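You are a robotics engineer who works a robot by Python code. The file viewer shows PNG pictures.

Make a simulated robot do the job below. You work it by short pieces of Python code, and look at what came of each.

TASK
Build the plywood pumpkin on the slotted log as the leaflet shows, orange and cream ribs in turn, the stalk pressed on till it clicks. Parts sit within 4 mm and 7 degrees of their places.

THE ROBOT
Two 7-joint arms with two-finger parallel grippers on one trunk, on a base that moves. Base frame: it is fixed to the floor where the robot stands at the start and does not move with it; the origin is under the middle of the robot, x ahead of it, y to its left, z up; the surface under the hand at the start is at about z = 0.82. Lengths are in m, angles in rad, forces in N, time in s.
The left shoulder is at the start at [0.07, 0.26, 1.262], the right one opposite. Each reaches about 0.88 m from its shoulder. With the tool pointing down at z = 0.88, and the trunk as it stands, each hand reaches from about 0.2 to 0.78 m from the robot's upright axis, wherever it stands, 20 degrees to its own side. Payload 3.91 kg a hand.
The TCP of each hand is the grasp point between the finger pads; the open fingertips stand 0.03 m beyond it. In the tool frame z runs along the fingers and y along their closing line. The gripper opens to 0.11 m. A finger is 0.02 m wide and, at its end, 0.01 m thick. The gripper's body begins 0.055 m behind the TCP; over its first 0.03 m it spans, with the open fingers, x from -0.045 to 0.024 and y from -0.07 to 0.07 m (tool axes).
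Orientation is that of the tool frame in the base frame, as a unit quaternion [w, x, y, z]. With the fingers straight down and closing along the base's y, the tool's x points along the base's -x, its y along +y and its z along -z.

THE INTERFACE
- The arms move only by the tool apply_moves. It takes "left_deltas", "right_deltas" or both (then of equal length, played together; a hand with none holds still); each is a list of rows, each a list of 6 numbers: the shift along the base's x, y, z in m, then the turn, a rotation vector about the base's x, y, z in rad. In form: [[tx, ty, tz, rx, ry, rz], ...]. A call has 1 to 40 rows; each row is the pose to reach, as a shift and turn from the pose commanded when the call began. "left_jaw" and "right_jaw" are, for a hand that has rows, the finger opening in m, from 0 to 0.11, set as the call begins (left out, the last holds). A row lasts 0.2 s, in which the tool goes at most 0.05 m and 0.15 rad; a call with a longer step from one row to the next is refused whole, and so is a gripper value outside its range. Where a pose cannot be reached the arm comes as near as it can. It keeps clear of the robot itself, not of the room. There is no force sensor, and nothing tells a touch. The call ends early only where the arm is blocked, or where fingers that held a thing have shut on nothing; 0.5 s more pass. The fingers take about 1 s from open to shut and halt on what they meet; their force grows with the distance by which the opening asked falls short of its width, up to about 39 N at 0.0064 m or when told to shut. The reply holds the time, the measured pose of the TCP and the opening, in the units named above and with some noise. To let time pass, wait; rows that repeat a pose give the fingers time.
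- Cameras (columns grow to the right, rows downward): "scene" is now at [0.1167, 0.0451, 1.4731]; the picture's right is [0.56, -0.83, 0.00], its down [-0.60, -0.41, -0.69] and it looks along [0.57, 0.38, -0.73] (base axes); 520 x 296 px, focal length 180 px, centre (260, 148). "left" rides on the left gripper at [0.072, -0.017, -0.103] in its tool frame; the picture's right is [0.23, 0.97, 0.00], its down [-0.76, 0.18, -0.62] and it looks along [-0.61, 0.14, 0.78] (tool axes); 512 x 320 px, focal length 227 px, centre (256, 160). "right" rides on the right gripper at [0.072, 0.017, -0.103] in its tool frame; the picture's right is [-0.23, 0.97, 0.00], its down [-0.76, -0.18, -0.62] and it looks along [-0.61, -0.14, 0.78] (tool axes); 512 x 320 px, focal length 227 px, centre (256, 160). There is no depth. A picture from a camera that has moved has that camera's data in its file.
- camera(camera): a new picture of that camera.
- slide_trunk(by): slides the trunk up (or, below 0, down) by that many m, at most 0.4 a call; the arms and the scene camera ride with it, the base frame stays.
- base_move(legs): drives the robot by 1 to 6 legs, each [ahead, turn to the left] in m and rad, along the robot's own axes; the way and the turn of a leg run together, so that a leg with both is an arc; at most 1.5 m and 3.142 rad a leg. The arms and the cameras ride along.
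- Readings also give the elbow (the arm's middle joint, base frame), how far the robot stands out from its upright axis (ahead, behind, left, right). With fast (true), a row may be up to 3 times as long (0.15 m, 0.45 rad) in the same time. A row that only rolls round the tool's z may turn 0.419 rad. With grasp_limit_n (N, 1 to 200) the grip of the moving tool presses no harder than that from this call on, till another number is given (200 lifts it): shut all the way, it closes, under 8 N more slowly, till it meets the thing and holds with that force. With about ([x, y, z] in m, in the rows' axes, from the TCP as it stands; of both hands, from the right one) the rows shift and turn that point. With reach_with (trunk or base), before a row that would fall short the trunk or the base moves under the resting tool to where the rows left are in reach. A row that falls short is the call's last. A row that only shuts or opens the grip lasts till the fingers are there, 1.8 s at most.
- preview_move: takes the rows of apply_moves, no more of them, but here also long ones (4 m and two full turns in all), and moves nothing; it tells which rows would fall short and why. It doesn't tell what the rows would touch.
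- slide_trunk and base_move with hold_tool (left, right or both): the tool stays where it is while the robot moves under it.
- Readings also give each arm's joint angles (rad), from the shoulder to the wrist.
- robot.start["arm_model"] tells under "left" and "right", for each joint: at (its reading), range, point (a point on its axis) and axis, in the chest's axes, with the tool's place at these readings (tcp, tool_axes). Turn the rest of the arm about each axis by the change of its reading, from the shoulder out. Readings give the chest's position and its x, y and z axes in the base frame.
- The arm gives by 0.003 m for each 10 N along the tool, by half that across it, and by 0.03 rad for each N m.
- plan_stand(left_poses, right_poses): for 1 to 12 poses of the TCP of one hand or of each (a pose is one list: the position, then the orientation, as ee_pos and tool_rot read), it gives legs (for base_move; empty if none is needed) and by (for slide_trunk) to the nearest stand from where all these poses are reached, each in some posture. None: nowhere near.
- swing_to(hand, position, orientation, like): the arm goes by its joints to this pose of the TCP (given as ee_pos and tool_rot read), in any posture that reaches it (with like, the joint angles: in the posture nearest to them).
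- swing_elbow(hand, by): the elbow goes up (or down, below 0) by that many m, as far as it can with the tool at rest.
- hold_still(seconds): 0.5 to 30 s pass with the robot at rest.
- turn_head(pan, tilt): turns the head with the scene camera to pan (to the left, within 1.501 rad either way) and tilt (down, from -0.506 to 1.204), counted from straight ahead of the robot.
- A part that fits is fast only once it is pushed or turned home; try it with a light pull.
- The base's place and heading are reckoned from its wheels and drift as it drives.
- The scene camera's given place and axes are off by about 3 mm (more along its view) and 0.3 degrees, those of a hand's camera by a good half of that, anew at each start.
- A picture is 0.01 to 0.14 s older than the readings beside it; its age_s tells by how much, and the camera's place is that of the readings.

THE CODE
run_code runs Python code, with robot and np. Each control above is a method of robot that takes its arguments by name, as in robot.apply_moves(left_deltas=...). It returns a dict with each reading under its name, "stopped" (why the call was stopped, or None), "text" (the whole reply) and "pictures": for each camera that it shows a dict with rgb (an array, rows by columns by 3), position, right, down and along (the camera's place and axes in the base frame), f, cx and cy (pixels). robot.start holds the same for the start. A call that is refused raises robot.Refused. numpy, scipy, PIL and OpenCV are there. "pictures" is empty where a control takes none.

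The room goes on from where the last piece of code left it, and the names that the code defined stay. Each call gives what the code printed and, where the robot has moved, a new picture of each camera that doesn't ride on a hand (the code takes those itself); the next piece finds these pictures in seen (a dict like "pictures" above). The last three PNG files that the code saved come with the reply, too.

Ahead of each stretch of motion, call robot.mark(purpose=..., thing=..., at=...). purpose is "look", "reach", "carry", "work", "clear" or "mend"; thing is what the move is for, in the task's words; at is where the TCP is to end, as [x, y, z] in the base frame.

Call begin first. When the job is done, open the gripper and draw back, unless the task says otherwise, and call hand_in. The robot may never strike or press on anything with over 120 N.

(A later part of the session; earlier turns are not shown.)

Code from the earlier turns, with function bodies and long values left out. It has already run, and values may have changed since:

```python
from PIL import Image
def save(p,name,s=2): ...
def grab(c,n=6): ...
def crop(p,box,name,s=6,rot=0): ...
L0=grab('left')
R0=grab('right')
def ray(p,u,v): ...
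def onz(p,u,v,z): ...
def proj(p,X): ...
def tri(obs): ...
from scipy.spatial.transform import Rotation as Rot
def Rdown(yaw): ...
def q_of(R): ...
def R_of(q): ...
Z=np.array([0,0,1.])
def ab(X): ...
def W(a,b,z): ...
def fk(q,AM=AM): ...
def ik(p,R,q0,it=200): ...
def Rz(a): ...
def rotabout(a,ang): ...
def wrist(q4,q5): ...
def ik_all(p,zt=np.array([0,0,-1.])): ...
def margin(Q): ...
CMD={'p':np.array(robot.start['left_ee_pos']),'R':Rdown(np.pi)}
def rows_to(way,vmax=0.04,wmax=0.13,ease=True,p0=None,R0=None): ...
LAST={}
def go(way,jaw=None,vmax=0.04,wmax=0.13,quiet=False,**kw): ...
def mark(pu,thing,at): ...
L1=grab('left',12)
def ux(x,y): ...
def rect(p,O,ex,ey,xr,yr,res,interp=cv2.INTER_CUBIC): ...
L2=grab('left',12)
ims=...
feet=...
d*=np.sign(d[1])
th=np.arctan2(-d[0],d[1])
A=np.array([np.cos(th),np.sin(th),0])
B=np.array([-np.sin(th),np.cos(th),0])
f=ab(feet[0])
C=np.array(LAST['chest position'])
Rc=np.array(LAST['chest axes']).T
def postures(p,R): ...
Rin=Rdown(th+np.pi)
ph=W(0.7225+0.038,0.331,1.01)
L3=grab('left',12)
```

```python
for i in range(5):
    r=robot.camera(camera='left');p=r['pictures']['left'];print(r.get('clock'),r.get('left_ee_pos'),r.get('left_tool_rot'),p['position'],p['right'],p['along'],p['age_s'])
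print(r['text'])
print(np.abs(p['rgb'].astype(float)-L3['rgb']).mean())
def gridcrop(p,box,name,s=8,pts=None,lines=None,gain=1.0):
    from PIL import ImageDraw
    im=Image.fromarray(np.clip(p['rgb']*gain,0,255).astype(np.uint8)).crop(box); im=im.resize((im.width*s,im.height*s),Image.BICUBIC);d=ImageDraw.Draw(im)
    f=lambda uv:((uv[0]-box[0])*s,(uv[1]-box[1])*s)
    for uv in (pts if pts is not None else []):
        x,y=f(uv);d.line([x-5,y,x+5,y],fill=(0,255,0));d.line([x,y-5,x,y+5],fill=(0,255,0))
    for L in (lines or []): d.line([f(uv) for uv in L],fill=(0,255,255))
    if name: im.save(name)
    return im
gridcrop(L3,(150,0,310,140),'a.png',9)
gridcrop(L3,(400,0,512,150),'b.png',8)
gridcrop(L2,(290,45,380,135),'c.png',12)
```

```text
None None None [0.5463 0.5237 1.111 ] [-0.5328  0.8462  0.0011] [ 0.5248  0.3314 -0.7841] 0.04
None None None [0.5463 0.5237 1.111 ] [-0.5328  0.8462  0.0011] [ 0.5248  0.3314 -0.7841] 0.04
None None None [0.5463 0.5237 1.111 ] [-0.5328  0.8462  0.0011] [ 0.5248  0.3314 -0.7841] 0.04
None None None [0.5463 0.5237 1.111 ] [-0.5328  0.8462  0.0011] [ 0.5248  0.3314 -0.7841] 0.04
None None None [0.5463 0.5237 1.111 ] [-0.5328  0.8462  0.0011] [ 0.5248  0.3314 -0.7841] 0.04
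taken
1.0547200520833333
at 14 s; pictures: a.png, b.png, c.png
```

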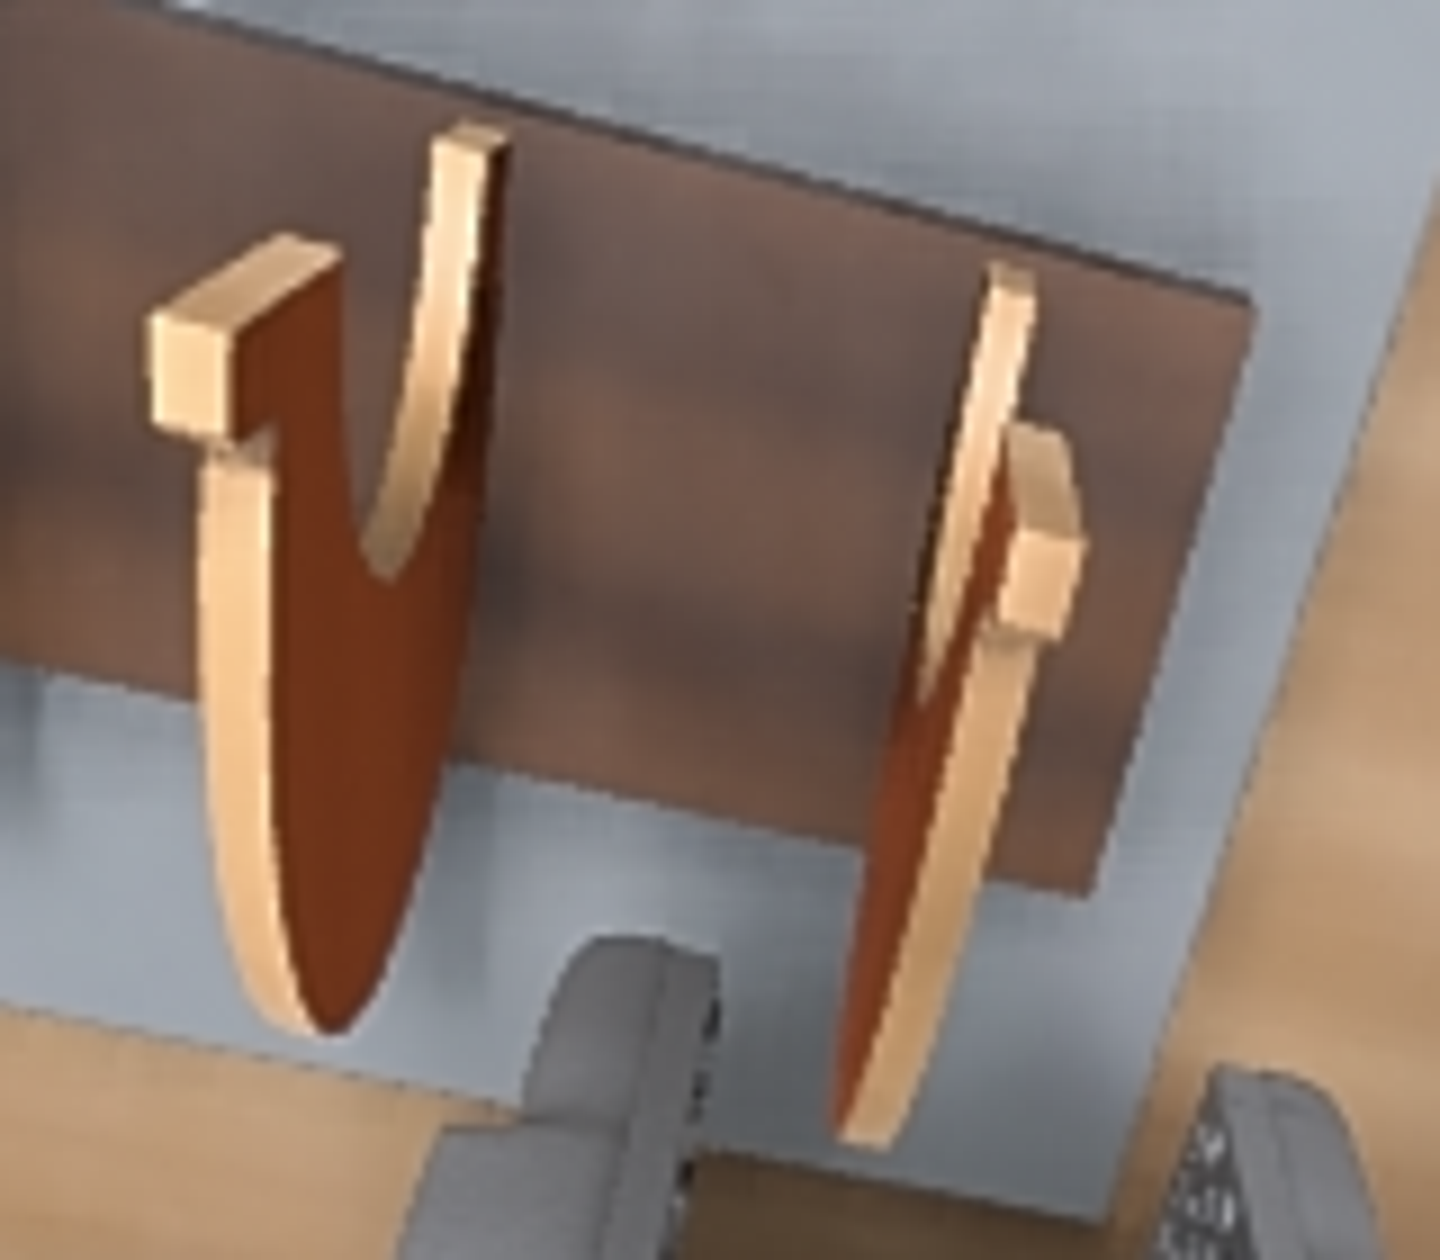

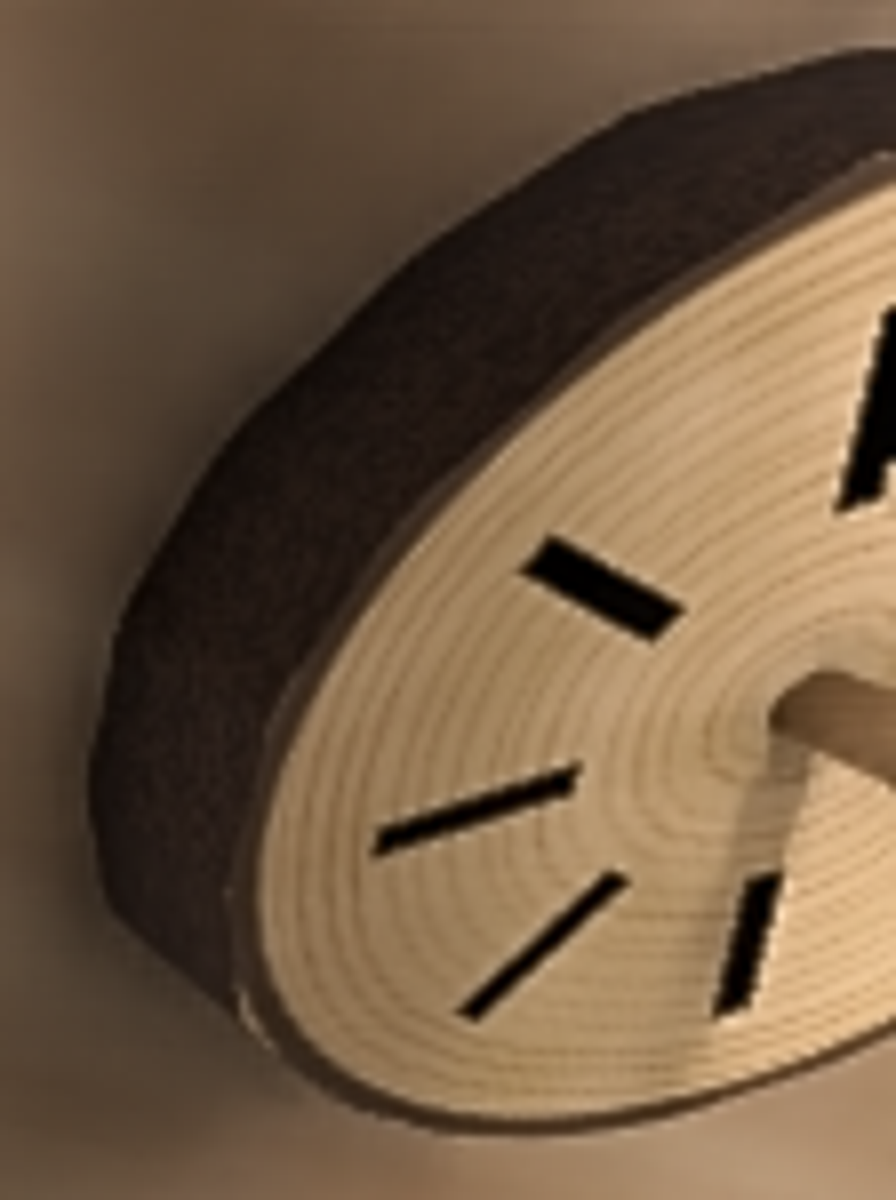

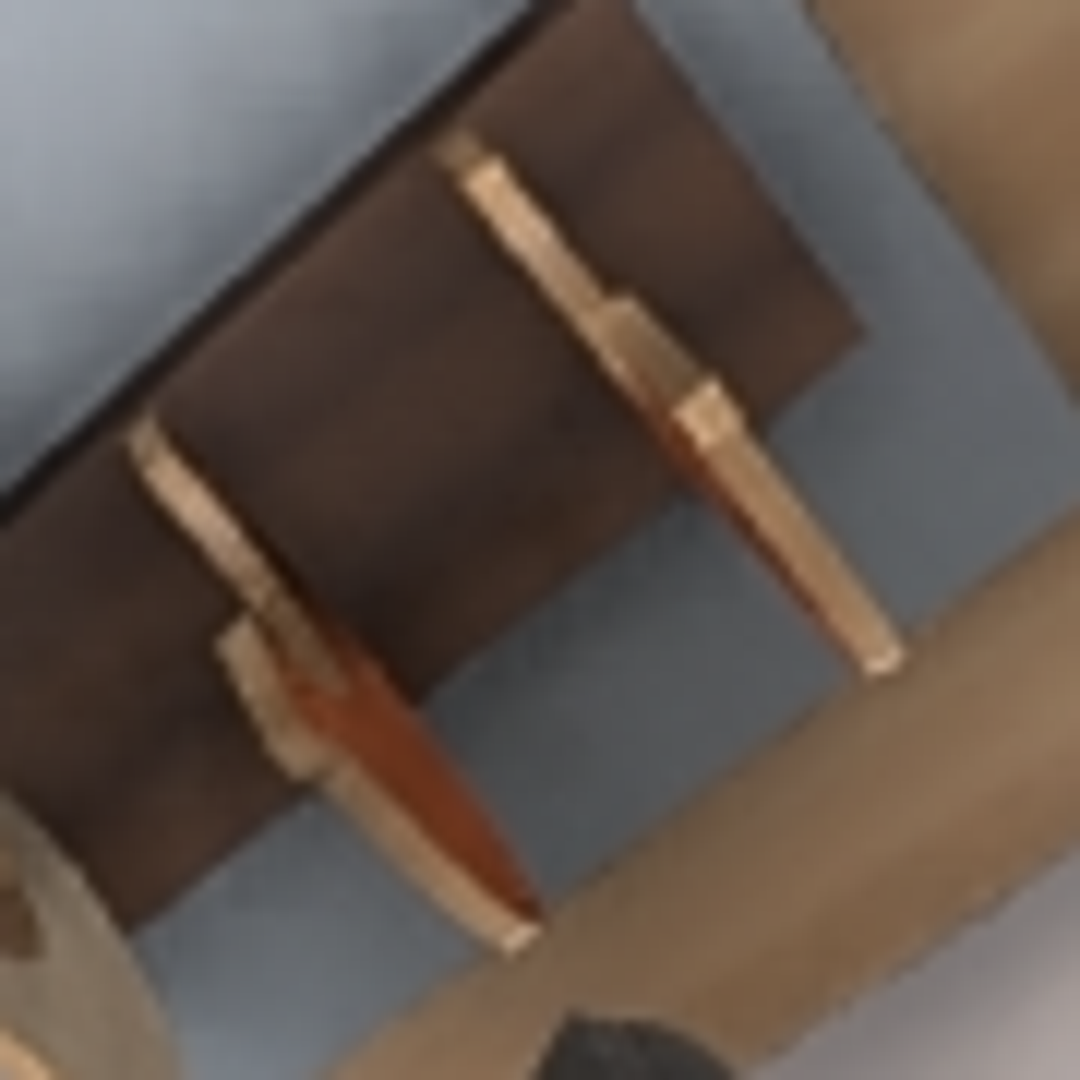

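```python
f3=lambda x,y:(L3,150+x/9,y/9); f2=lambda x,y:(L2,290+x/12,45+y/12); g2=lambda x,y:(L2,180+x/7,30+y/7)
for n,o in dict(r1_top=[f3(1043,587),f2(708,412)],r1_low=[f3(1035,427),f2(610,304)],r1_foot=[f3(1012,288),f2(480,168)],r1_base=[f3(1010,265),f2(452,135)],
  r2_top=[f3(190,378),f2(297,747)],r2_low=[f3(315,240),f2(232,628)],r2_foot=[f3(462,146),f2(146,447)],rackfar=[f3(1094,900),f2(868,335)],racknear=[f3(1256,310),g2(1120,90)],matfar=[f3(1103,1226),(L2,1149/3,254/3)],r3_top=[(L3,195/3,46/3),g2(738,712)]).items():
    X,e=tri(o);print(n,ab(X),e)
h3=lambda x,y:(400+x/8,y/8)
sl=[[(548,534),(519,573),(655,643),(687,609)],[(378,830),(371,859),(576,794),(583,762)],[(456,1014),(474,1023),(631,879),(613,869)],[(714,1019),(744,1010),(783,870),(750,879)]]
for z in (0.855,0.86,0.865):
    cs=[]
    for s in sl:
        X=np.array([ab(onz(L3,*h3(*c),z)) for c in s]); cs.append(X.mean(0)); dd=(X[0]+X[1]-X[2]-X[3])/2
        print(z,X.mean(0),np.linalg.norm(dd),np.linalg.norm(X[0]-X[1]),np.linalg.norm(X[2]-X[3]),np.degrees(np.arctan2(dd[1],dd[0])))
```

```text
r1_top [0.7287 0.3319 0.9529] [array([-1.7, -1. ]), array([ 0.9, -0.4])]
r1_low [0.7252 0.3317 0.9191] [array([-1.2, -0.6]), array([ 0.6, -0.3])]
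r1_foot [0.7249 0.3313 0.8545] [array([-0.8, -0.3]), array([ 0.4, -0.3])]
r1_base [0.7255 0.3316 0.8355] [array([-0.7, -0.3]), array([ 0.4, -0.3])]
r2_top [0.7308 0.2694 0.9473] [array([-0.7,  0.3]), array([ 0.1, -0.3])]
r2_low [0.7263 0.2699 0.9154] [array([-1.4,  0.3]), array([ 0.3, -0.6])]
r2_foot [0.7278 0.2686 0.8393] [array([-0.5,  0.1]), array([ 0.1, -0.2])]
rackfar [0.7959 0.3607 0.8423] [array([-1., -1.]), array([ 1. , -0.1])]
racknear [0.7229 0.3607 0.8355] [array([-1.3, -0.9]), array([ 1. , -0.4])]
matfar [0.8459 0.3768 0.8429] [array([-0.4, -1.2]), array([0.9, 0.3])]
r3_top [0.73   0.2077 0.9495] [array([-0.6,  0.7]), array([-0. , -0.3])]
0.855 [0.711 0.572 0.855] 0.026858606126559506 0.005261636439210525 0.004973889854971047 -98.38810786051381
0.855 [0.7425 0.5798 0.855 ] 0.02697375962899993 0.004911970171914242 0.005303623982823557 -53.90968571751612
0.855 [0.7595 0.6074 0.855 ] 0.027242299099521135 0.004187068892243712 0.004118586228705597 -8.491006270961353
0.855 [0.7519 0.6387 0.855 ] 0.026498744629326682 0.0041308421440832705 0.004343899382966238 35.415118011484786
0.86 [0.7105 0.567  0.86  ] 0.026334023975650104 0.005158870102507307 0.004876743568741186 -98.38810786051371
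0.86 [0.7415 0.5746 0.86  ] 0.026446928386246158 0.004816033254494075 0.00520003757690908 -53.90968571751603
0.86 [0.7581 0.6017 0.86  ] 0.026710222945233796 0.004105290202942202 0.0040381450914260646 -8.491006270960952
0.86 [0.7506 0.6324 0.86  ] 0.0259811910232852 0.004050161633456706 0.004259057598142709 35.41511801148482
0.865 [0.7101 0.562  0.865 ] 0.025809441824740813 0.005056103765803986 0.004779597282511344 -98.3881078605136
0.865 [0.7404 0.5695 0.865 ] 0.025920097143492256 0.004720096337073852 0.005096451170994602 -53.90968571751633
0.865 [0.7567 0.596  0.865 ] 0.026178146790946225 0.004023511513640415 0.00395770395414688 -8.491006270961226
0.865 [0.7493 0.6261 0.865 ] 0.025463637417243803 0.00396948112283012 0.004174215813319149 35.415118011484886
at 14 s; pictures: none, as the robot has not moved
```

```python
def camR(p):
    M=np.stack([p['right'],p['down'],p['along']],1);U,_,V=np.linalg.svd(M);return U@V
RD=[(L0,[0.393,0.4964,1.1829],[0,0,1,0.001]),(L1,[0.2337,0.5361,1.0985],[0.034,0.001,0.999,0.009]),(L2,[0.4858,0.4463,1.1778],[0,0.341,0.94,0.001]),(L3,[0.6098,0.5626,1.0072],[-0.002,-0.165,0.986,0.0])]
for p,t,q in RD:
    R=R_of(q);print(R.T@(p['position']-t),(R.T@camR(p)).T.ravel())
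a=gridcrop(L2,(115,80,185,135),None,10,gain=1.3);b=gridcrop(L2,(315,120,385,175),None,10,gain=1.8)
c=gridcrop(L3,(185,95,255,150),None,10,gain=1.3);d=gridcrop(L3,(260,105,330,160),None,10,gain=1.3)
Image.fromarray(np.vstack([np.hstack([a,b]),np.hstack([c,d])])).save('a.png')
```

```text
[ 0.0728 -0.017  -0.1038] [ 0.2288  0.9735  0.0019 -0.7613  0.1802 -0.6228 -0.6067  0.1411  0.7823]
[ 0.0732 -0.0186 -0.1034] [ 0.2273  0.9738 -0.0002 -0.7615  0.1776 -0.6233 -0.607   0.1418  0.782 ]
[ 0.0738 -0.0164 -0.104 ] [ 0.2263  0.9741  0.0003 -0.7619  0.1771 -0.6231 -0.607   0.1407  0.7822]
[ 0.0731 -0.016  -0.1035] [ 0.2282  0.9736  0.0004 -0.7611  0.1787 -0.6235 -0.6072  0.142   0.7818]
at 14 s; pictures: a.png
```

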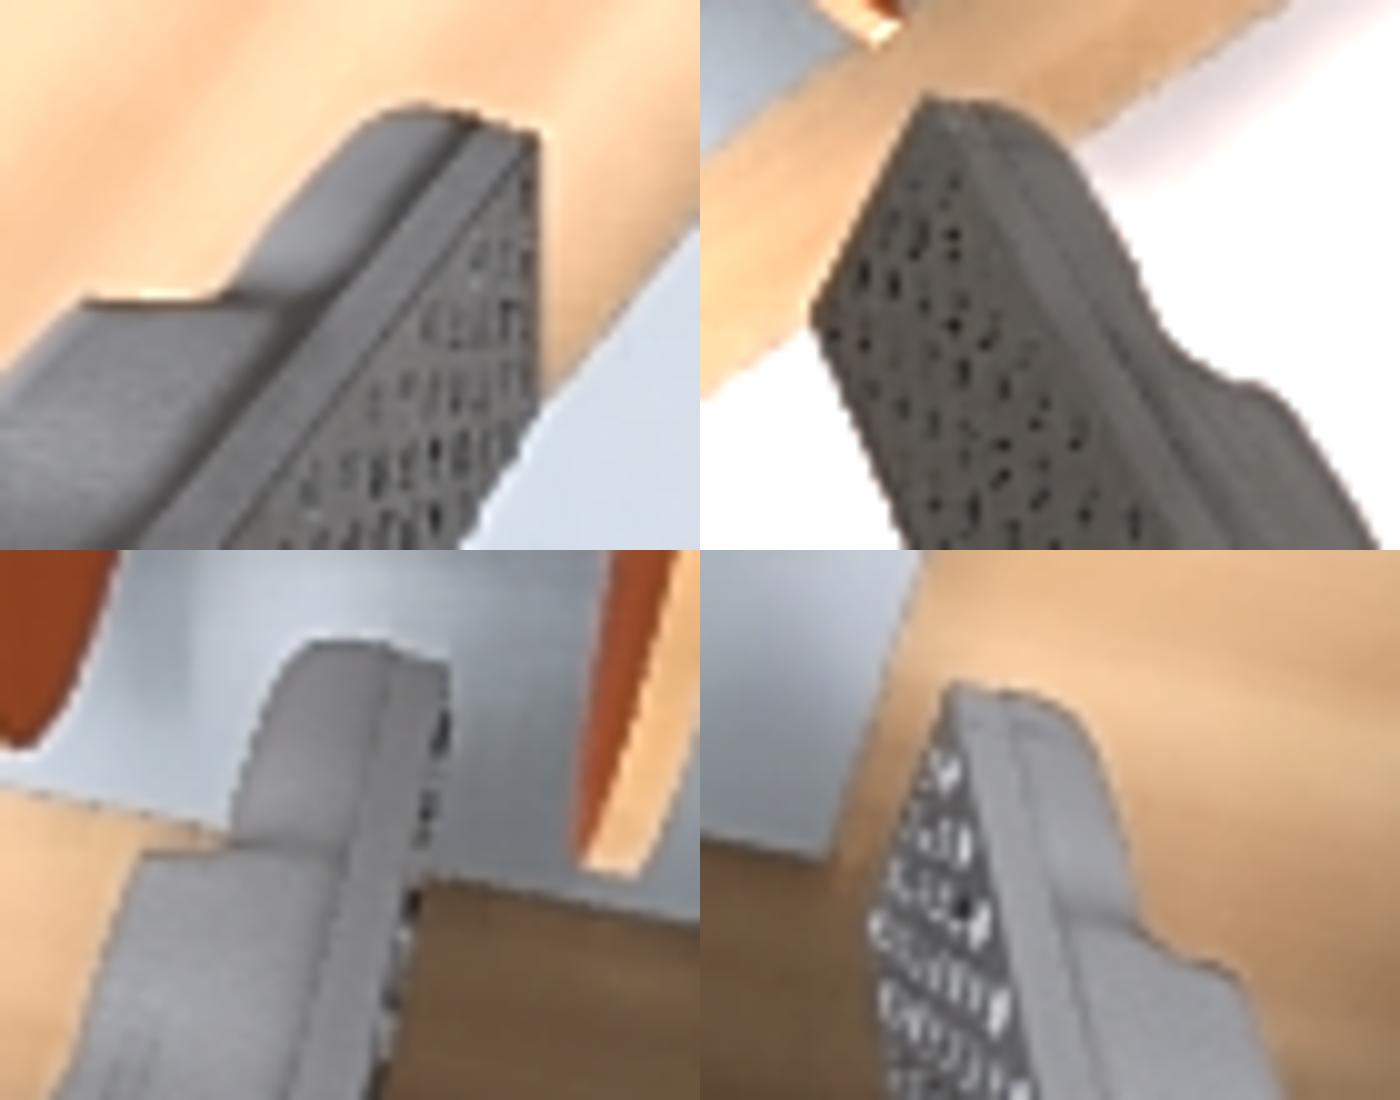

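```python
from scipy.optimize import least_squares
al=np.array([-0.607,0.1414,0.782]);al/=np.linalg.norm(al);ri=np.cross(al,[0,0,1.]);ri/=np.linalg.norm(ri);ri*=np.sign(ri[1])
MR=np.stack([ri,np.cross(al,ri),al],1);Mt=np.array([0.0724,-0.0169,-0.1034]);print(MR.T)
def tool_of(p):
    R=camR(p)@MR.T; return p['position']-R@Mt,R
HE=np.zeros(6)
def toolcam(he=None,rgb=None):
    he=HE if he is None else he
    R=Rot.from_rotvec(he[3:]).as_matrix()@MR
    return dict(position=Mt+he[:3],right=R[:,0],down=R[:,1],along=R[:,2],f=226.6,cx=256.,cy=160.,rgb=rgb)
def cor(p,he=None):
    t,R=tool_of(p);c=toolcam(he,p['rgb'])
    c['position']=t+R@c['position']
    for k in ('right','down','along'): c[k]=R@c[k]
    return c
FING=[((1,-0.055),(169.0,93.3)),((-1,-0.055),(169.2,121.3)),((1,0.055),(337.7,129.3)),((-1,0.055),(325.8,151.8)),((1,-0.0175),(229.8,106.0)),((1,0.0175),(285.2,118.0)),((-1,0.0175),(276.7,142.5))]
for (s,y),uv in FING: print(proj(toolcam(),[s*0.01,y,0.03])-uv)
OBS=dict(r1_top=[f3(1043,587),f2(708,412)],r1_low=[f3(1035,427),f2(610,304)],r1_foot=[f3(1012,288),f2(480,168)],
  r2_top=[f3(190,378),f2(297,747)],r2_low=[f3(315,240),f2(232,628)],rackfar=[f3(1094,900),f2(868,335)],racknear=[f3(1256,310),g2(1120,90)],matfar=[f3(1103,1226),(L2,1149/3,254/3)],r3_top=[(L3,195/3,46/3),g2(738,712)])
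def ba():
    names=list(OBS);X0=np.concatenate([tri(OBS[n])[0] for n in names])
    def res(x):
        he=x[:6];r=[he[:3]/0.002,he[3:]/0.003,(x[6:8]-[0.01,0.03])/0.001]
        c=toolcam(he)
        for (s,y),uv in FING: r.append((proj(c,[s*x[6],y,x[7]])-uv)/0.4)
        for i,n in enumerate(names):
            for p,u,v in OBS[n]: r.append((proj(cor(p,he),x[8+3*i:11+3*i])-[u,v])/0.4)
        return np.concatenate(r)
    s=least_squares(res,np.r_[np.zeros(6),0.01,0.03,X0],x_scale=0.001)
    print(s.x[:8]*1000,np.sqrt(np.diag(np.linalg.inv(s.jac.T@s.jac)))[:8]*1000);print(np.round(s.fun*0.4,1))
    return s.x[:6],{n:s.x[8+3*i:11+3*i] for i,n in enumerate(names)}
HE,PT=ba()
for n in PT: print(n,ab(PT[n]))
print(ab(tool_of(L3)[0]),np.degrees(Rot.from_matrix(tool_of(L3)[1]@Rin.T).as_rotvec()))
```

```text
[[ 0.2269  0.9739 -0.    ]
 [-0.7616  0.1774 -0.6233]
 [-0.607   0.1414  0.782 ]]
[ 2.092  -3.4904]
[ 1.9095 -2.5963]
[ 1.3883 -3.3002]
[ 0.9063 -2.3089]
[ 2.6949 -2.9628]
[ 0.6092 -3.4777]
[ 0.3776 -2.8288]
[ 0.5332  0.1989  1.3622 -2.4912  5.1443 -1.3809  9.7093 29.6626] [0.2999 0.2983 0.929  1.5375 1.5901 1.7734 0.1149 0.8966]
[ 0.1  0.   0.3 -0.3  0.7 -0.2 -0.1 -0.1  0.  -0.1 -0.1  0.   0.3 -0.1  0.2  0.2  1.1  0.4 -0.7 -0.2 -0.7 -0.3 -0.1 -0.   0.2 -0.1  0.1  0.  -0.1  0.1  0.2
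  0.1 -0.3  0.2  0.1 -0.  -0.1  0.2 -0.1  0.   0.1 -0.2 -0.1 -0.1  0.2 -0.  -0.1 -0.1  0.2 -0.1 -0.1 -0.2  0.2  0.1 -0.1  0.1 -0.  -0.3]
r1_top [0.7272 0.3335 0.9532]
r1_low [0.7233 0.3332 0.9204]
r1_foot [0.7225 0.333  0.8575]
r2_top [0.7275 0.2724 0.9522]
r2_low [0.7232 0.2731 0.9202]
rackfar [0.7943 0.3629 0.8418]
racknear [0.721  0.3625 0.8374]
matfar [0.8511 0.381  0.8313]
r3_top [0.7271 0.212  0.9526]
[0.7595 0.3334 1.0074] [-0.048   0.1957  0.0104]
at 14 s; pictures: none, as the robot has not moved
```

```python
c3=cor(L3)
print([ab(onz(c3,*f3(865,1145)[1:],z)) for z in (0.90,0.91,0.92)])
HIST=[]
def look(n=8):
    p=grab('left',n);HIST.append(p);t,R=tool_of(p)
    print('#',len(HIST)-1,'tool ab',ab(t),'vs cmd mm',np.round(ab(t-CMD['p'])*1000,1),'rot',np.round(np.degrees(ab(Rot.from_matrix(R@CMD['R'].T).as_rotvec())),2))
    return p
off=tool_of(L3)[0]-CMD['p']
tg=W(0.7612,0.3333,0.938)
mark('reach','orange rib',tg)
go([(tg-off,Rin)],jaw=0.022,vmax=0.025)
L4=look();save(L4,'a.png',3)
```

```text
[array([0.8063, 0.335 , 0.9   ]), array([0.8006, 0.3341, 0.91  ]), array([0.7949, 0.3332, 0.92  ])]
t 14.7 p [0.6129 0.5632 0.94  ] err mm [ 0.6  1.4 -0.6] rot deg [ 0.08  0.25 -0.07] w 0.022 q [0.236, 1.747, -0.75, 1.546, -1.068, 0.185, 2.534] elb [0.598 0.461 1.312]
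# 0 tool ab [0.7636 0.3307 0.9398] vs cmd mm [ 1.3 -0.2 -0.9] rot [0.03 0.19 0.03]
at 15 s; pictures: scene, a.png
```

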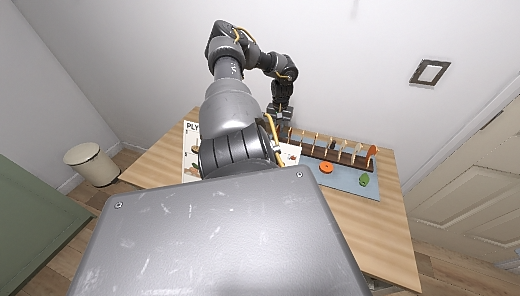

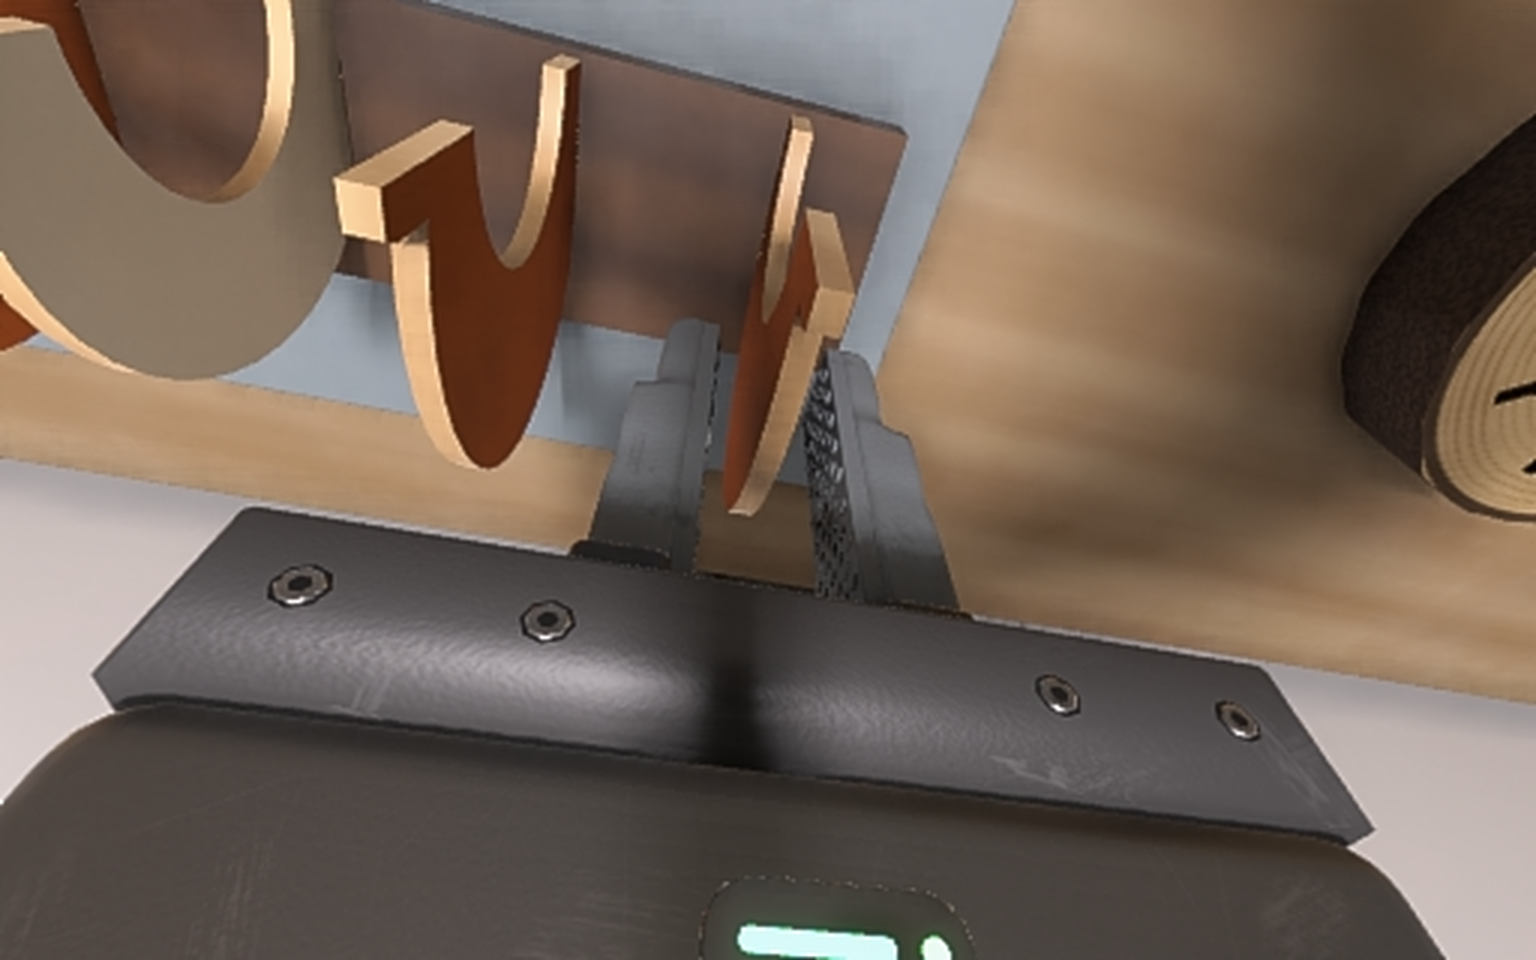

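```python
c4=cor(L4)
gridcrop(L4,(100,10,310,185),'a.png',7,pts=[proj(c4,PT[n]) for n in PT])
Image.fromarray(np.hstack([rect(c4,W(0,0.2125+0.002,0),A,Z,(0.71,0.82),(0.82,0.97),0.0002),rect(c4,W(0,0.2728+0.002,0),A,Z,(0.71,0.82),(0.82,0.97),0.0002),rect(c4,W(0,0.3333-0.002,0),A,Z,(0.71,0.82),(0.82,0.97),0.0002)])).save('b.png')
```

```text
at 15 s; pictures: a.png, b.png
```

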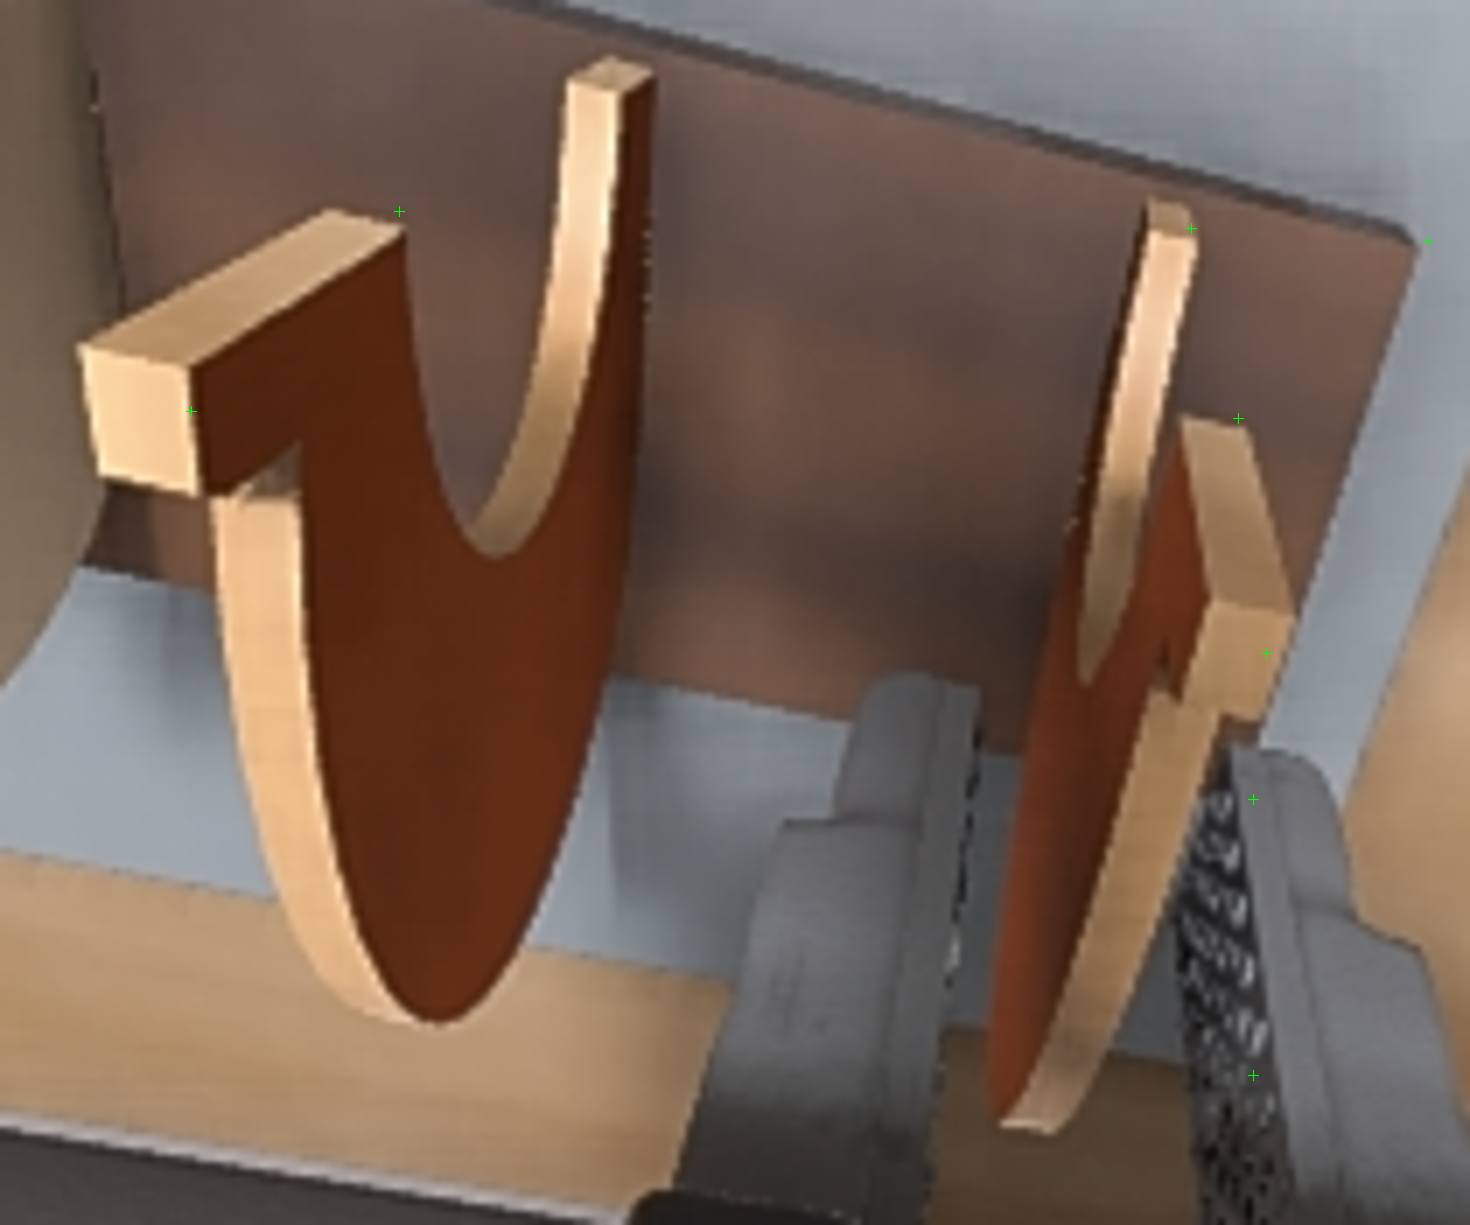

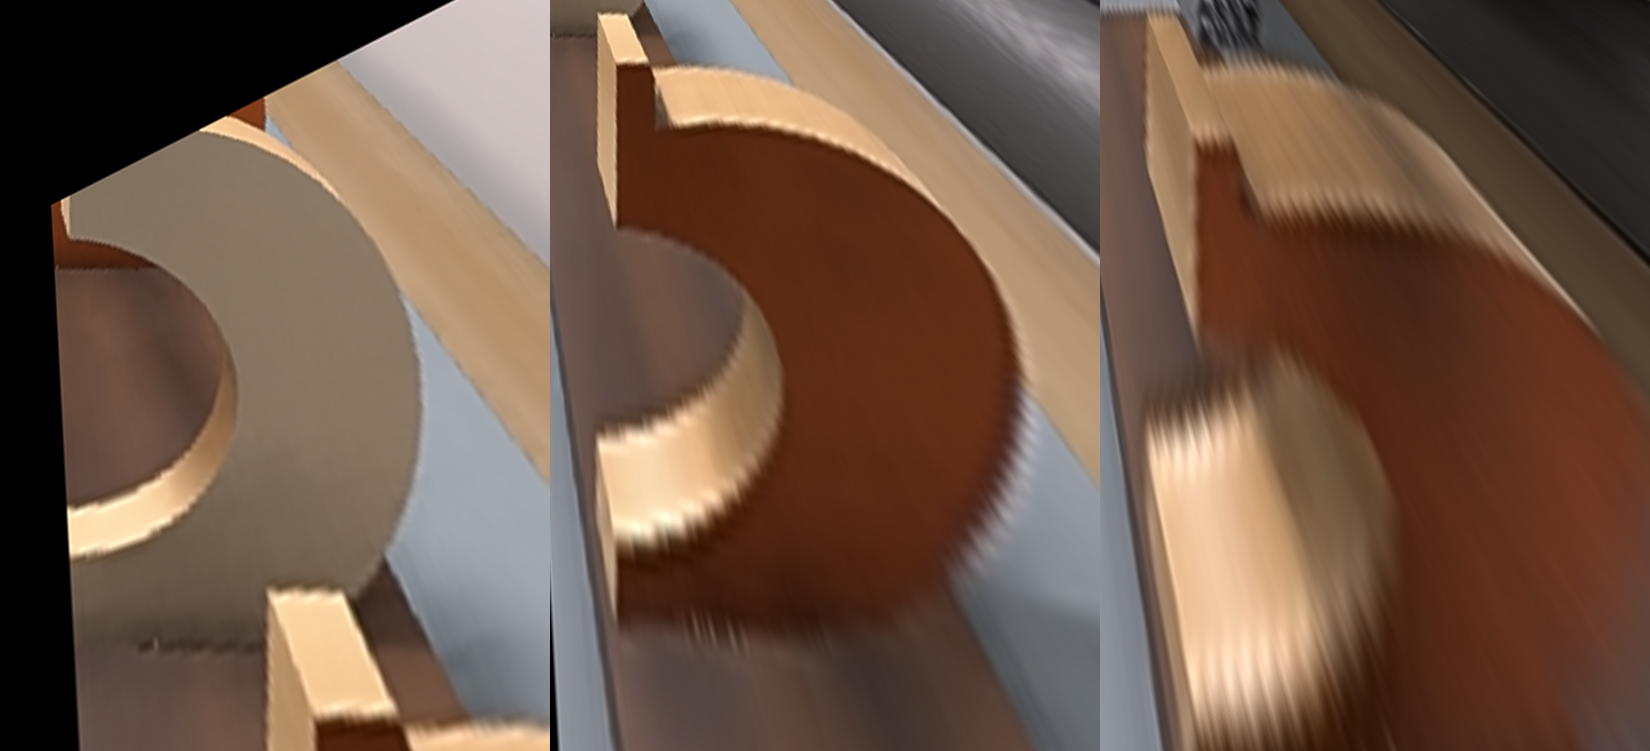

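```python
print(L3['position'],L4['position'],robot.camera(camera='left')['pictures']['left']['position'])
t,R=tool_of(L4);print(t,LAST['left_ee_pos'])
f4=lambda x,y:(L4,100+x/7,10+y/7)
OBS['r1_top'].append(f4(1238,662));OBS['r1_low'].append(f4(1215,420));OBS['r1_foot'].append(f4(1173,231));OBS['r2_top'].append(f4(142,421));OBS['r2_low'].append(f4(368,217));OBS['racknear'].append(f4(1420,247))
FING+=[((1,-0.011),f4(980,689)[1:]),((1,0.011),f4(1230,742)[1:])]
def pert(c,e):
    c=dict(c);R=Rot.from_rotvec(e[3:]).as_matrix();c['position']=c['position']+e[:3]
    for k in ('right','down','along'): c[k]=R@c[k]
    return c
def ba2(views):
    names=list(OBS);X0=np.concatenate([tri(OBS[n])[0] for n in names]);nv=len(views);idx={id(v):i for i,v in enumerate(views)}
    o=9+6*nv
    def res(x):
        he=x[:6];r=[he[:3]/0.002,he[3:]/0.003,(x[6:9]-[0.01,0.03,0])/0.0007];E=x[9:o].reshape(nv,6);r+=[E[:,:3].ravel()/0.001,E[:,3:].ravel()/0.0015]
        c=toolcam(he);cs=[pert(cor(v,he),E[i]) for i,v in enumerate(views)]
        for (s,y),uv in FING: r.append((proj(c,[s*x[6],y+np.sign(y)*x[8],x[7]])-uv)/0.4)
        for i,n in enumerate(names):
            for p,u,v in OBS[n]: r.append((proj(cs[idx[id(p)]],x[o+3*i:o+3+3*i])-[u,v])/0.3)
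        return np.concatenate(r)
    s=least_squares(res,np.r_[np.zeros(6),0.01,0.03,0,np.zeros(6*nv),X0],x_scale=0.001)
    print(s.x[:9]*1000,np.sqrt(np.diag(np.linalg.inv(s.jac.T@s.jac)))[:9]*1000);print(np.round(s.fun[o:],1));E=s.x[9:o].reshape(nv,6);print(E*1000)
    return s.x[:6],{n:s.x[o+3*i:o+3+3*i] for i,n in enumerate(names)},E
HE,PT,E=ba2([L2,L3,L4])
c=pert(cor(L4),E[2]);tc=toolcam()
for n in PT: print(n,ab(PT[n]),'tool',tc['position']+camR(tc)@camR(c).T@(PT[n]-c['position']))
```

```text
[0.5463 0.5237 1.111 ] [0.5511 0.5224 1.0434] [0.5511 0.5224 1.0434]
[0.6136 0.562  0.9398] [0.6129, 0.5632, 0.94]
[ 1.9861  0.3624 -0.1672 -0.7539  2.7895  0.0814  9.8569 30.0204  0.7881] [0.4351 0.3909 0.8326 2.2297 2.1926 1.913  0.1131 0.6636 0.1589]
[-0.  -0.1 -0.1  0.   0.4 -0.3  0.2  0.4  0.3  0.6 -0.2 -0.1 -0.1 -0.4  0.  -0.1 -0.3 -0.1 -0.3  0.  -0.  -0.1  0.1  0.   0.3 -0.3 -1.3 -0.1  0.1  0.6  0.4
  0.3 -1.6  0.8  0.4  0.1  0.  -0.3  0.1  0.9  0.1  0.  -0.2  0.5  0.3 -0.6 -0.1 -0.3 -0.3 -0.3  0.6 -0.   0.5  0.1  1.3  0.1 -0.8 -0.6 -0.2 -0.6  0.8  0.3
 -0.3  0.3 -0.1 -1.1]
[[ 0.2468 -0.5245 -0.075   0.3361 -0.7319 -0.3444]
 [ 0.2907 -0.4496  0.4344 -0.3332  0.2988  0.1727]
 [-0.5375  0.974  -0.3593 -0.3606  0.2741 -0.0099]]
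r1_top [0.7261 0.3328 0.9558] tool [ 0.0373  0.001  -0.0163]
r1_low [0.7222 0.3324 0.9226] tool [0.0411 0.0007 0.0169]
r1_foot [0.7217 0.332  0.86  ] tool [0.0414 0.0002 0.0795]
r2_top [0.7258 0.2723 0.9567] tool [ 0.0377 -0.0594 -0.0172]
r2_low [0.722  0.2726 0.9236] tool [ 0.0413 -0.0591  0.0159]
rackfar [0.7933 0.3618 0.8446] tool [-0.0303  0.03    0.0947]
racknear [0.72   0.3615 0.8418] tool [0.043  0.0298 0.0977]
matfar [0.8501 0.3797 0.8339] tool [-0.0871  0.0479  0.1051]
r3_top [0.7257 0.2121 0.956 ] tool [ 0.0378 -0.1196 -0.0165]
at 15 s; pictures: none, as the robot has not moved
```

```python
go([(CMD['p']+0.0007*B,Rin)],jaw=0.0)
L5=look()
mark('carry','orange rib',W(0.77,0.60,0.96))
go([(CMD['p']+0.045*Z,Rin)],vmax=0.015)
L6=look()
Image.fromarray(np.hstack([gridcrop(p,(215,10,315,185),None,6) for p in (L4,L5,L6)])).save('a.png')
```

```text
t 15.5 p [0.6127 0.5632 0.9401] err mm [ 0.6  0.8 -0.5] rot deg [ 0.08  0.25 -0.07] w 0.0044 q [0.236, 1.747, -0.75, 1.546, -1.066, 0.185, 2.534] elb [0.598 0.461 1.312]
# 1 tool ab [0.7635 0.3307 0.9398] vs cmd mm [ 1.2 -0.8 -0.8] rot [0.03 0.15 0.03]
t 16.7 p [0.6117 0.5634 0.986 ] err mm [-0.4  1.   0.4] rot deg [ 0.08  0.25 -0.07] w 0.0044 q [0.264, 1.822, -0.707, 1.592, -1.134, 0.236, 2.55] elb [0.584 0.465 1.339]
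# 2 tool ab [0.761  0.3313 0.9854] vs cmd mm [-1.2 -0.3 -0.3] rot [0.06 0.18 0.02]
at 17 s; pictures: scene, a.png
```

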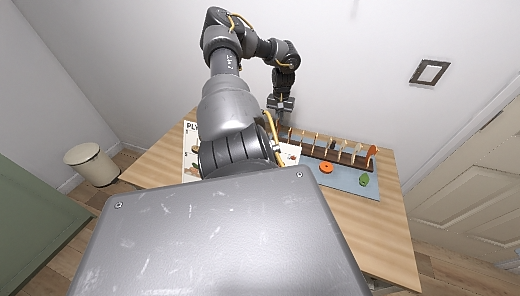

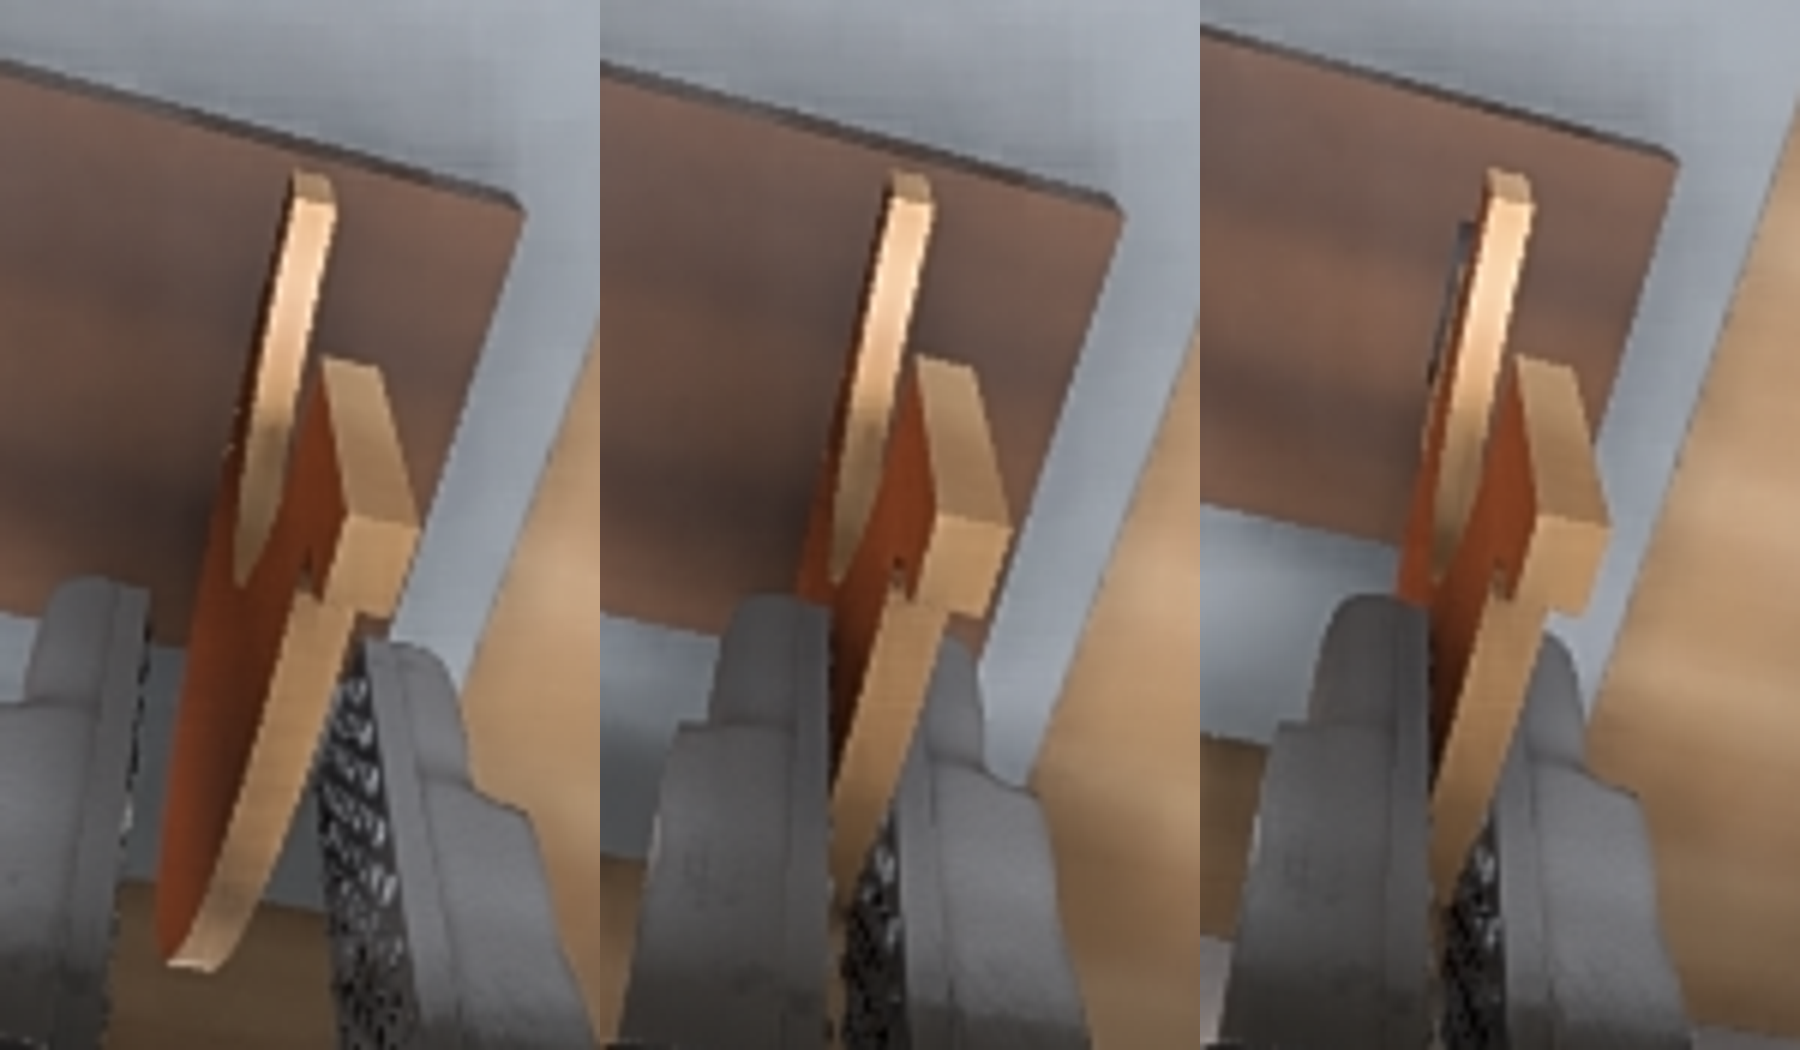

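```python
L6=grab('left',24)
Image.fromarray(np.hstack([gridcrop(p,(240,30,280,100),None,16,gain=1.4) for p in (L5,L6)])).save('a.png')
X,Y=np.array([1.,0,0]),np.array([0,1.,0])
tc5=toolcam(rgb=L5['rgb']);tc6=toolcam(rgb=L6['rgb'])
Image.fromarray(np.hstack([rect(tc5,0.097*Z,Y,X,(-0.02,0.04),(-0.04,0.05),0.0001),rect(tc6,0.1425*Z,Y,X,(-0.02,0.04),(-0.04,0.05),0.0001)])).save('b.png')
S=grab('scene',16);crop(S,(255,100,315,155),'c.png',16)
```

```text
at 17 s; pictures: a.png, b.png, c.png
```

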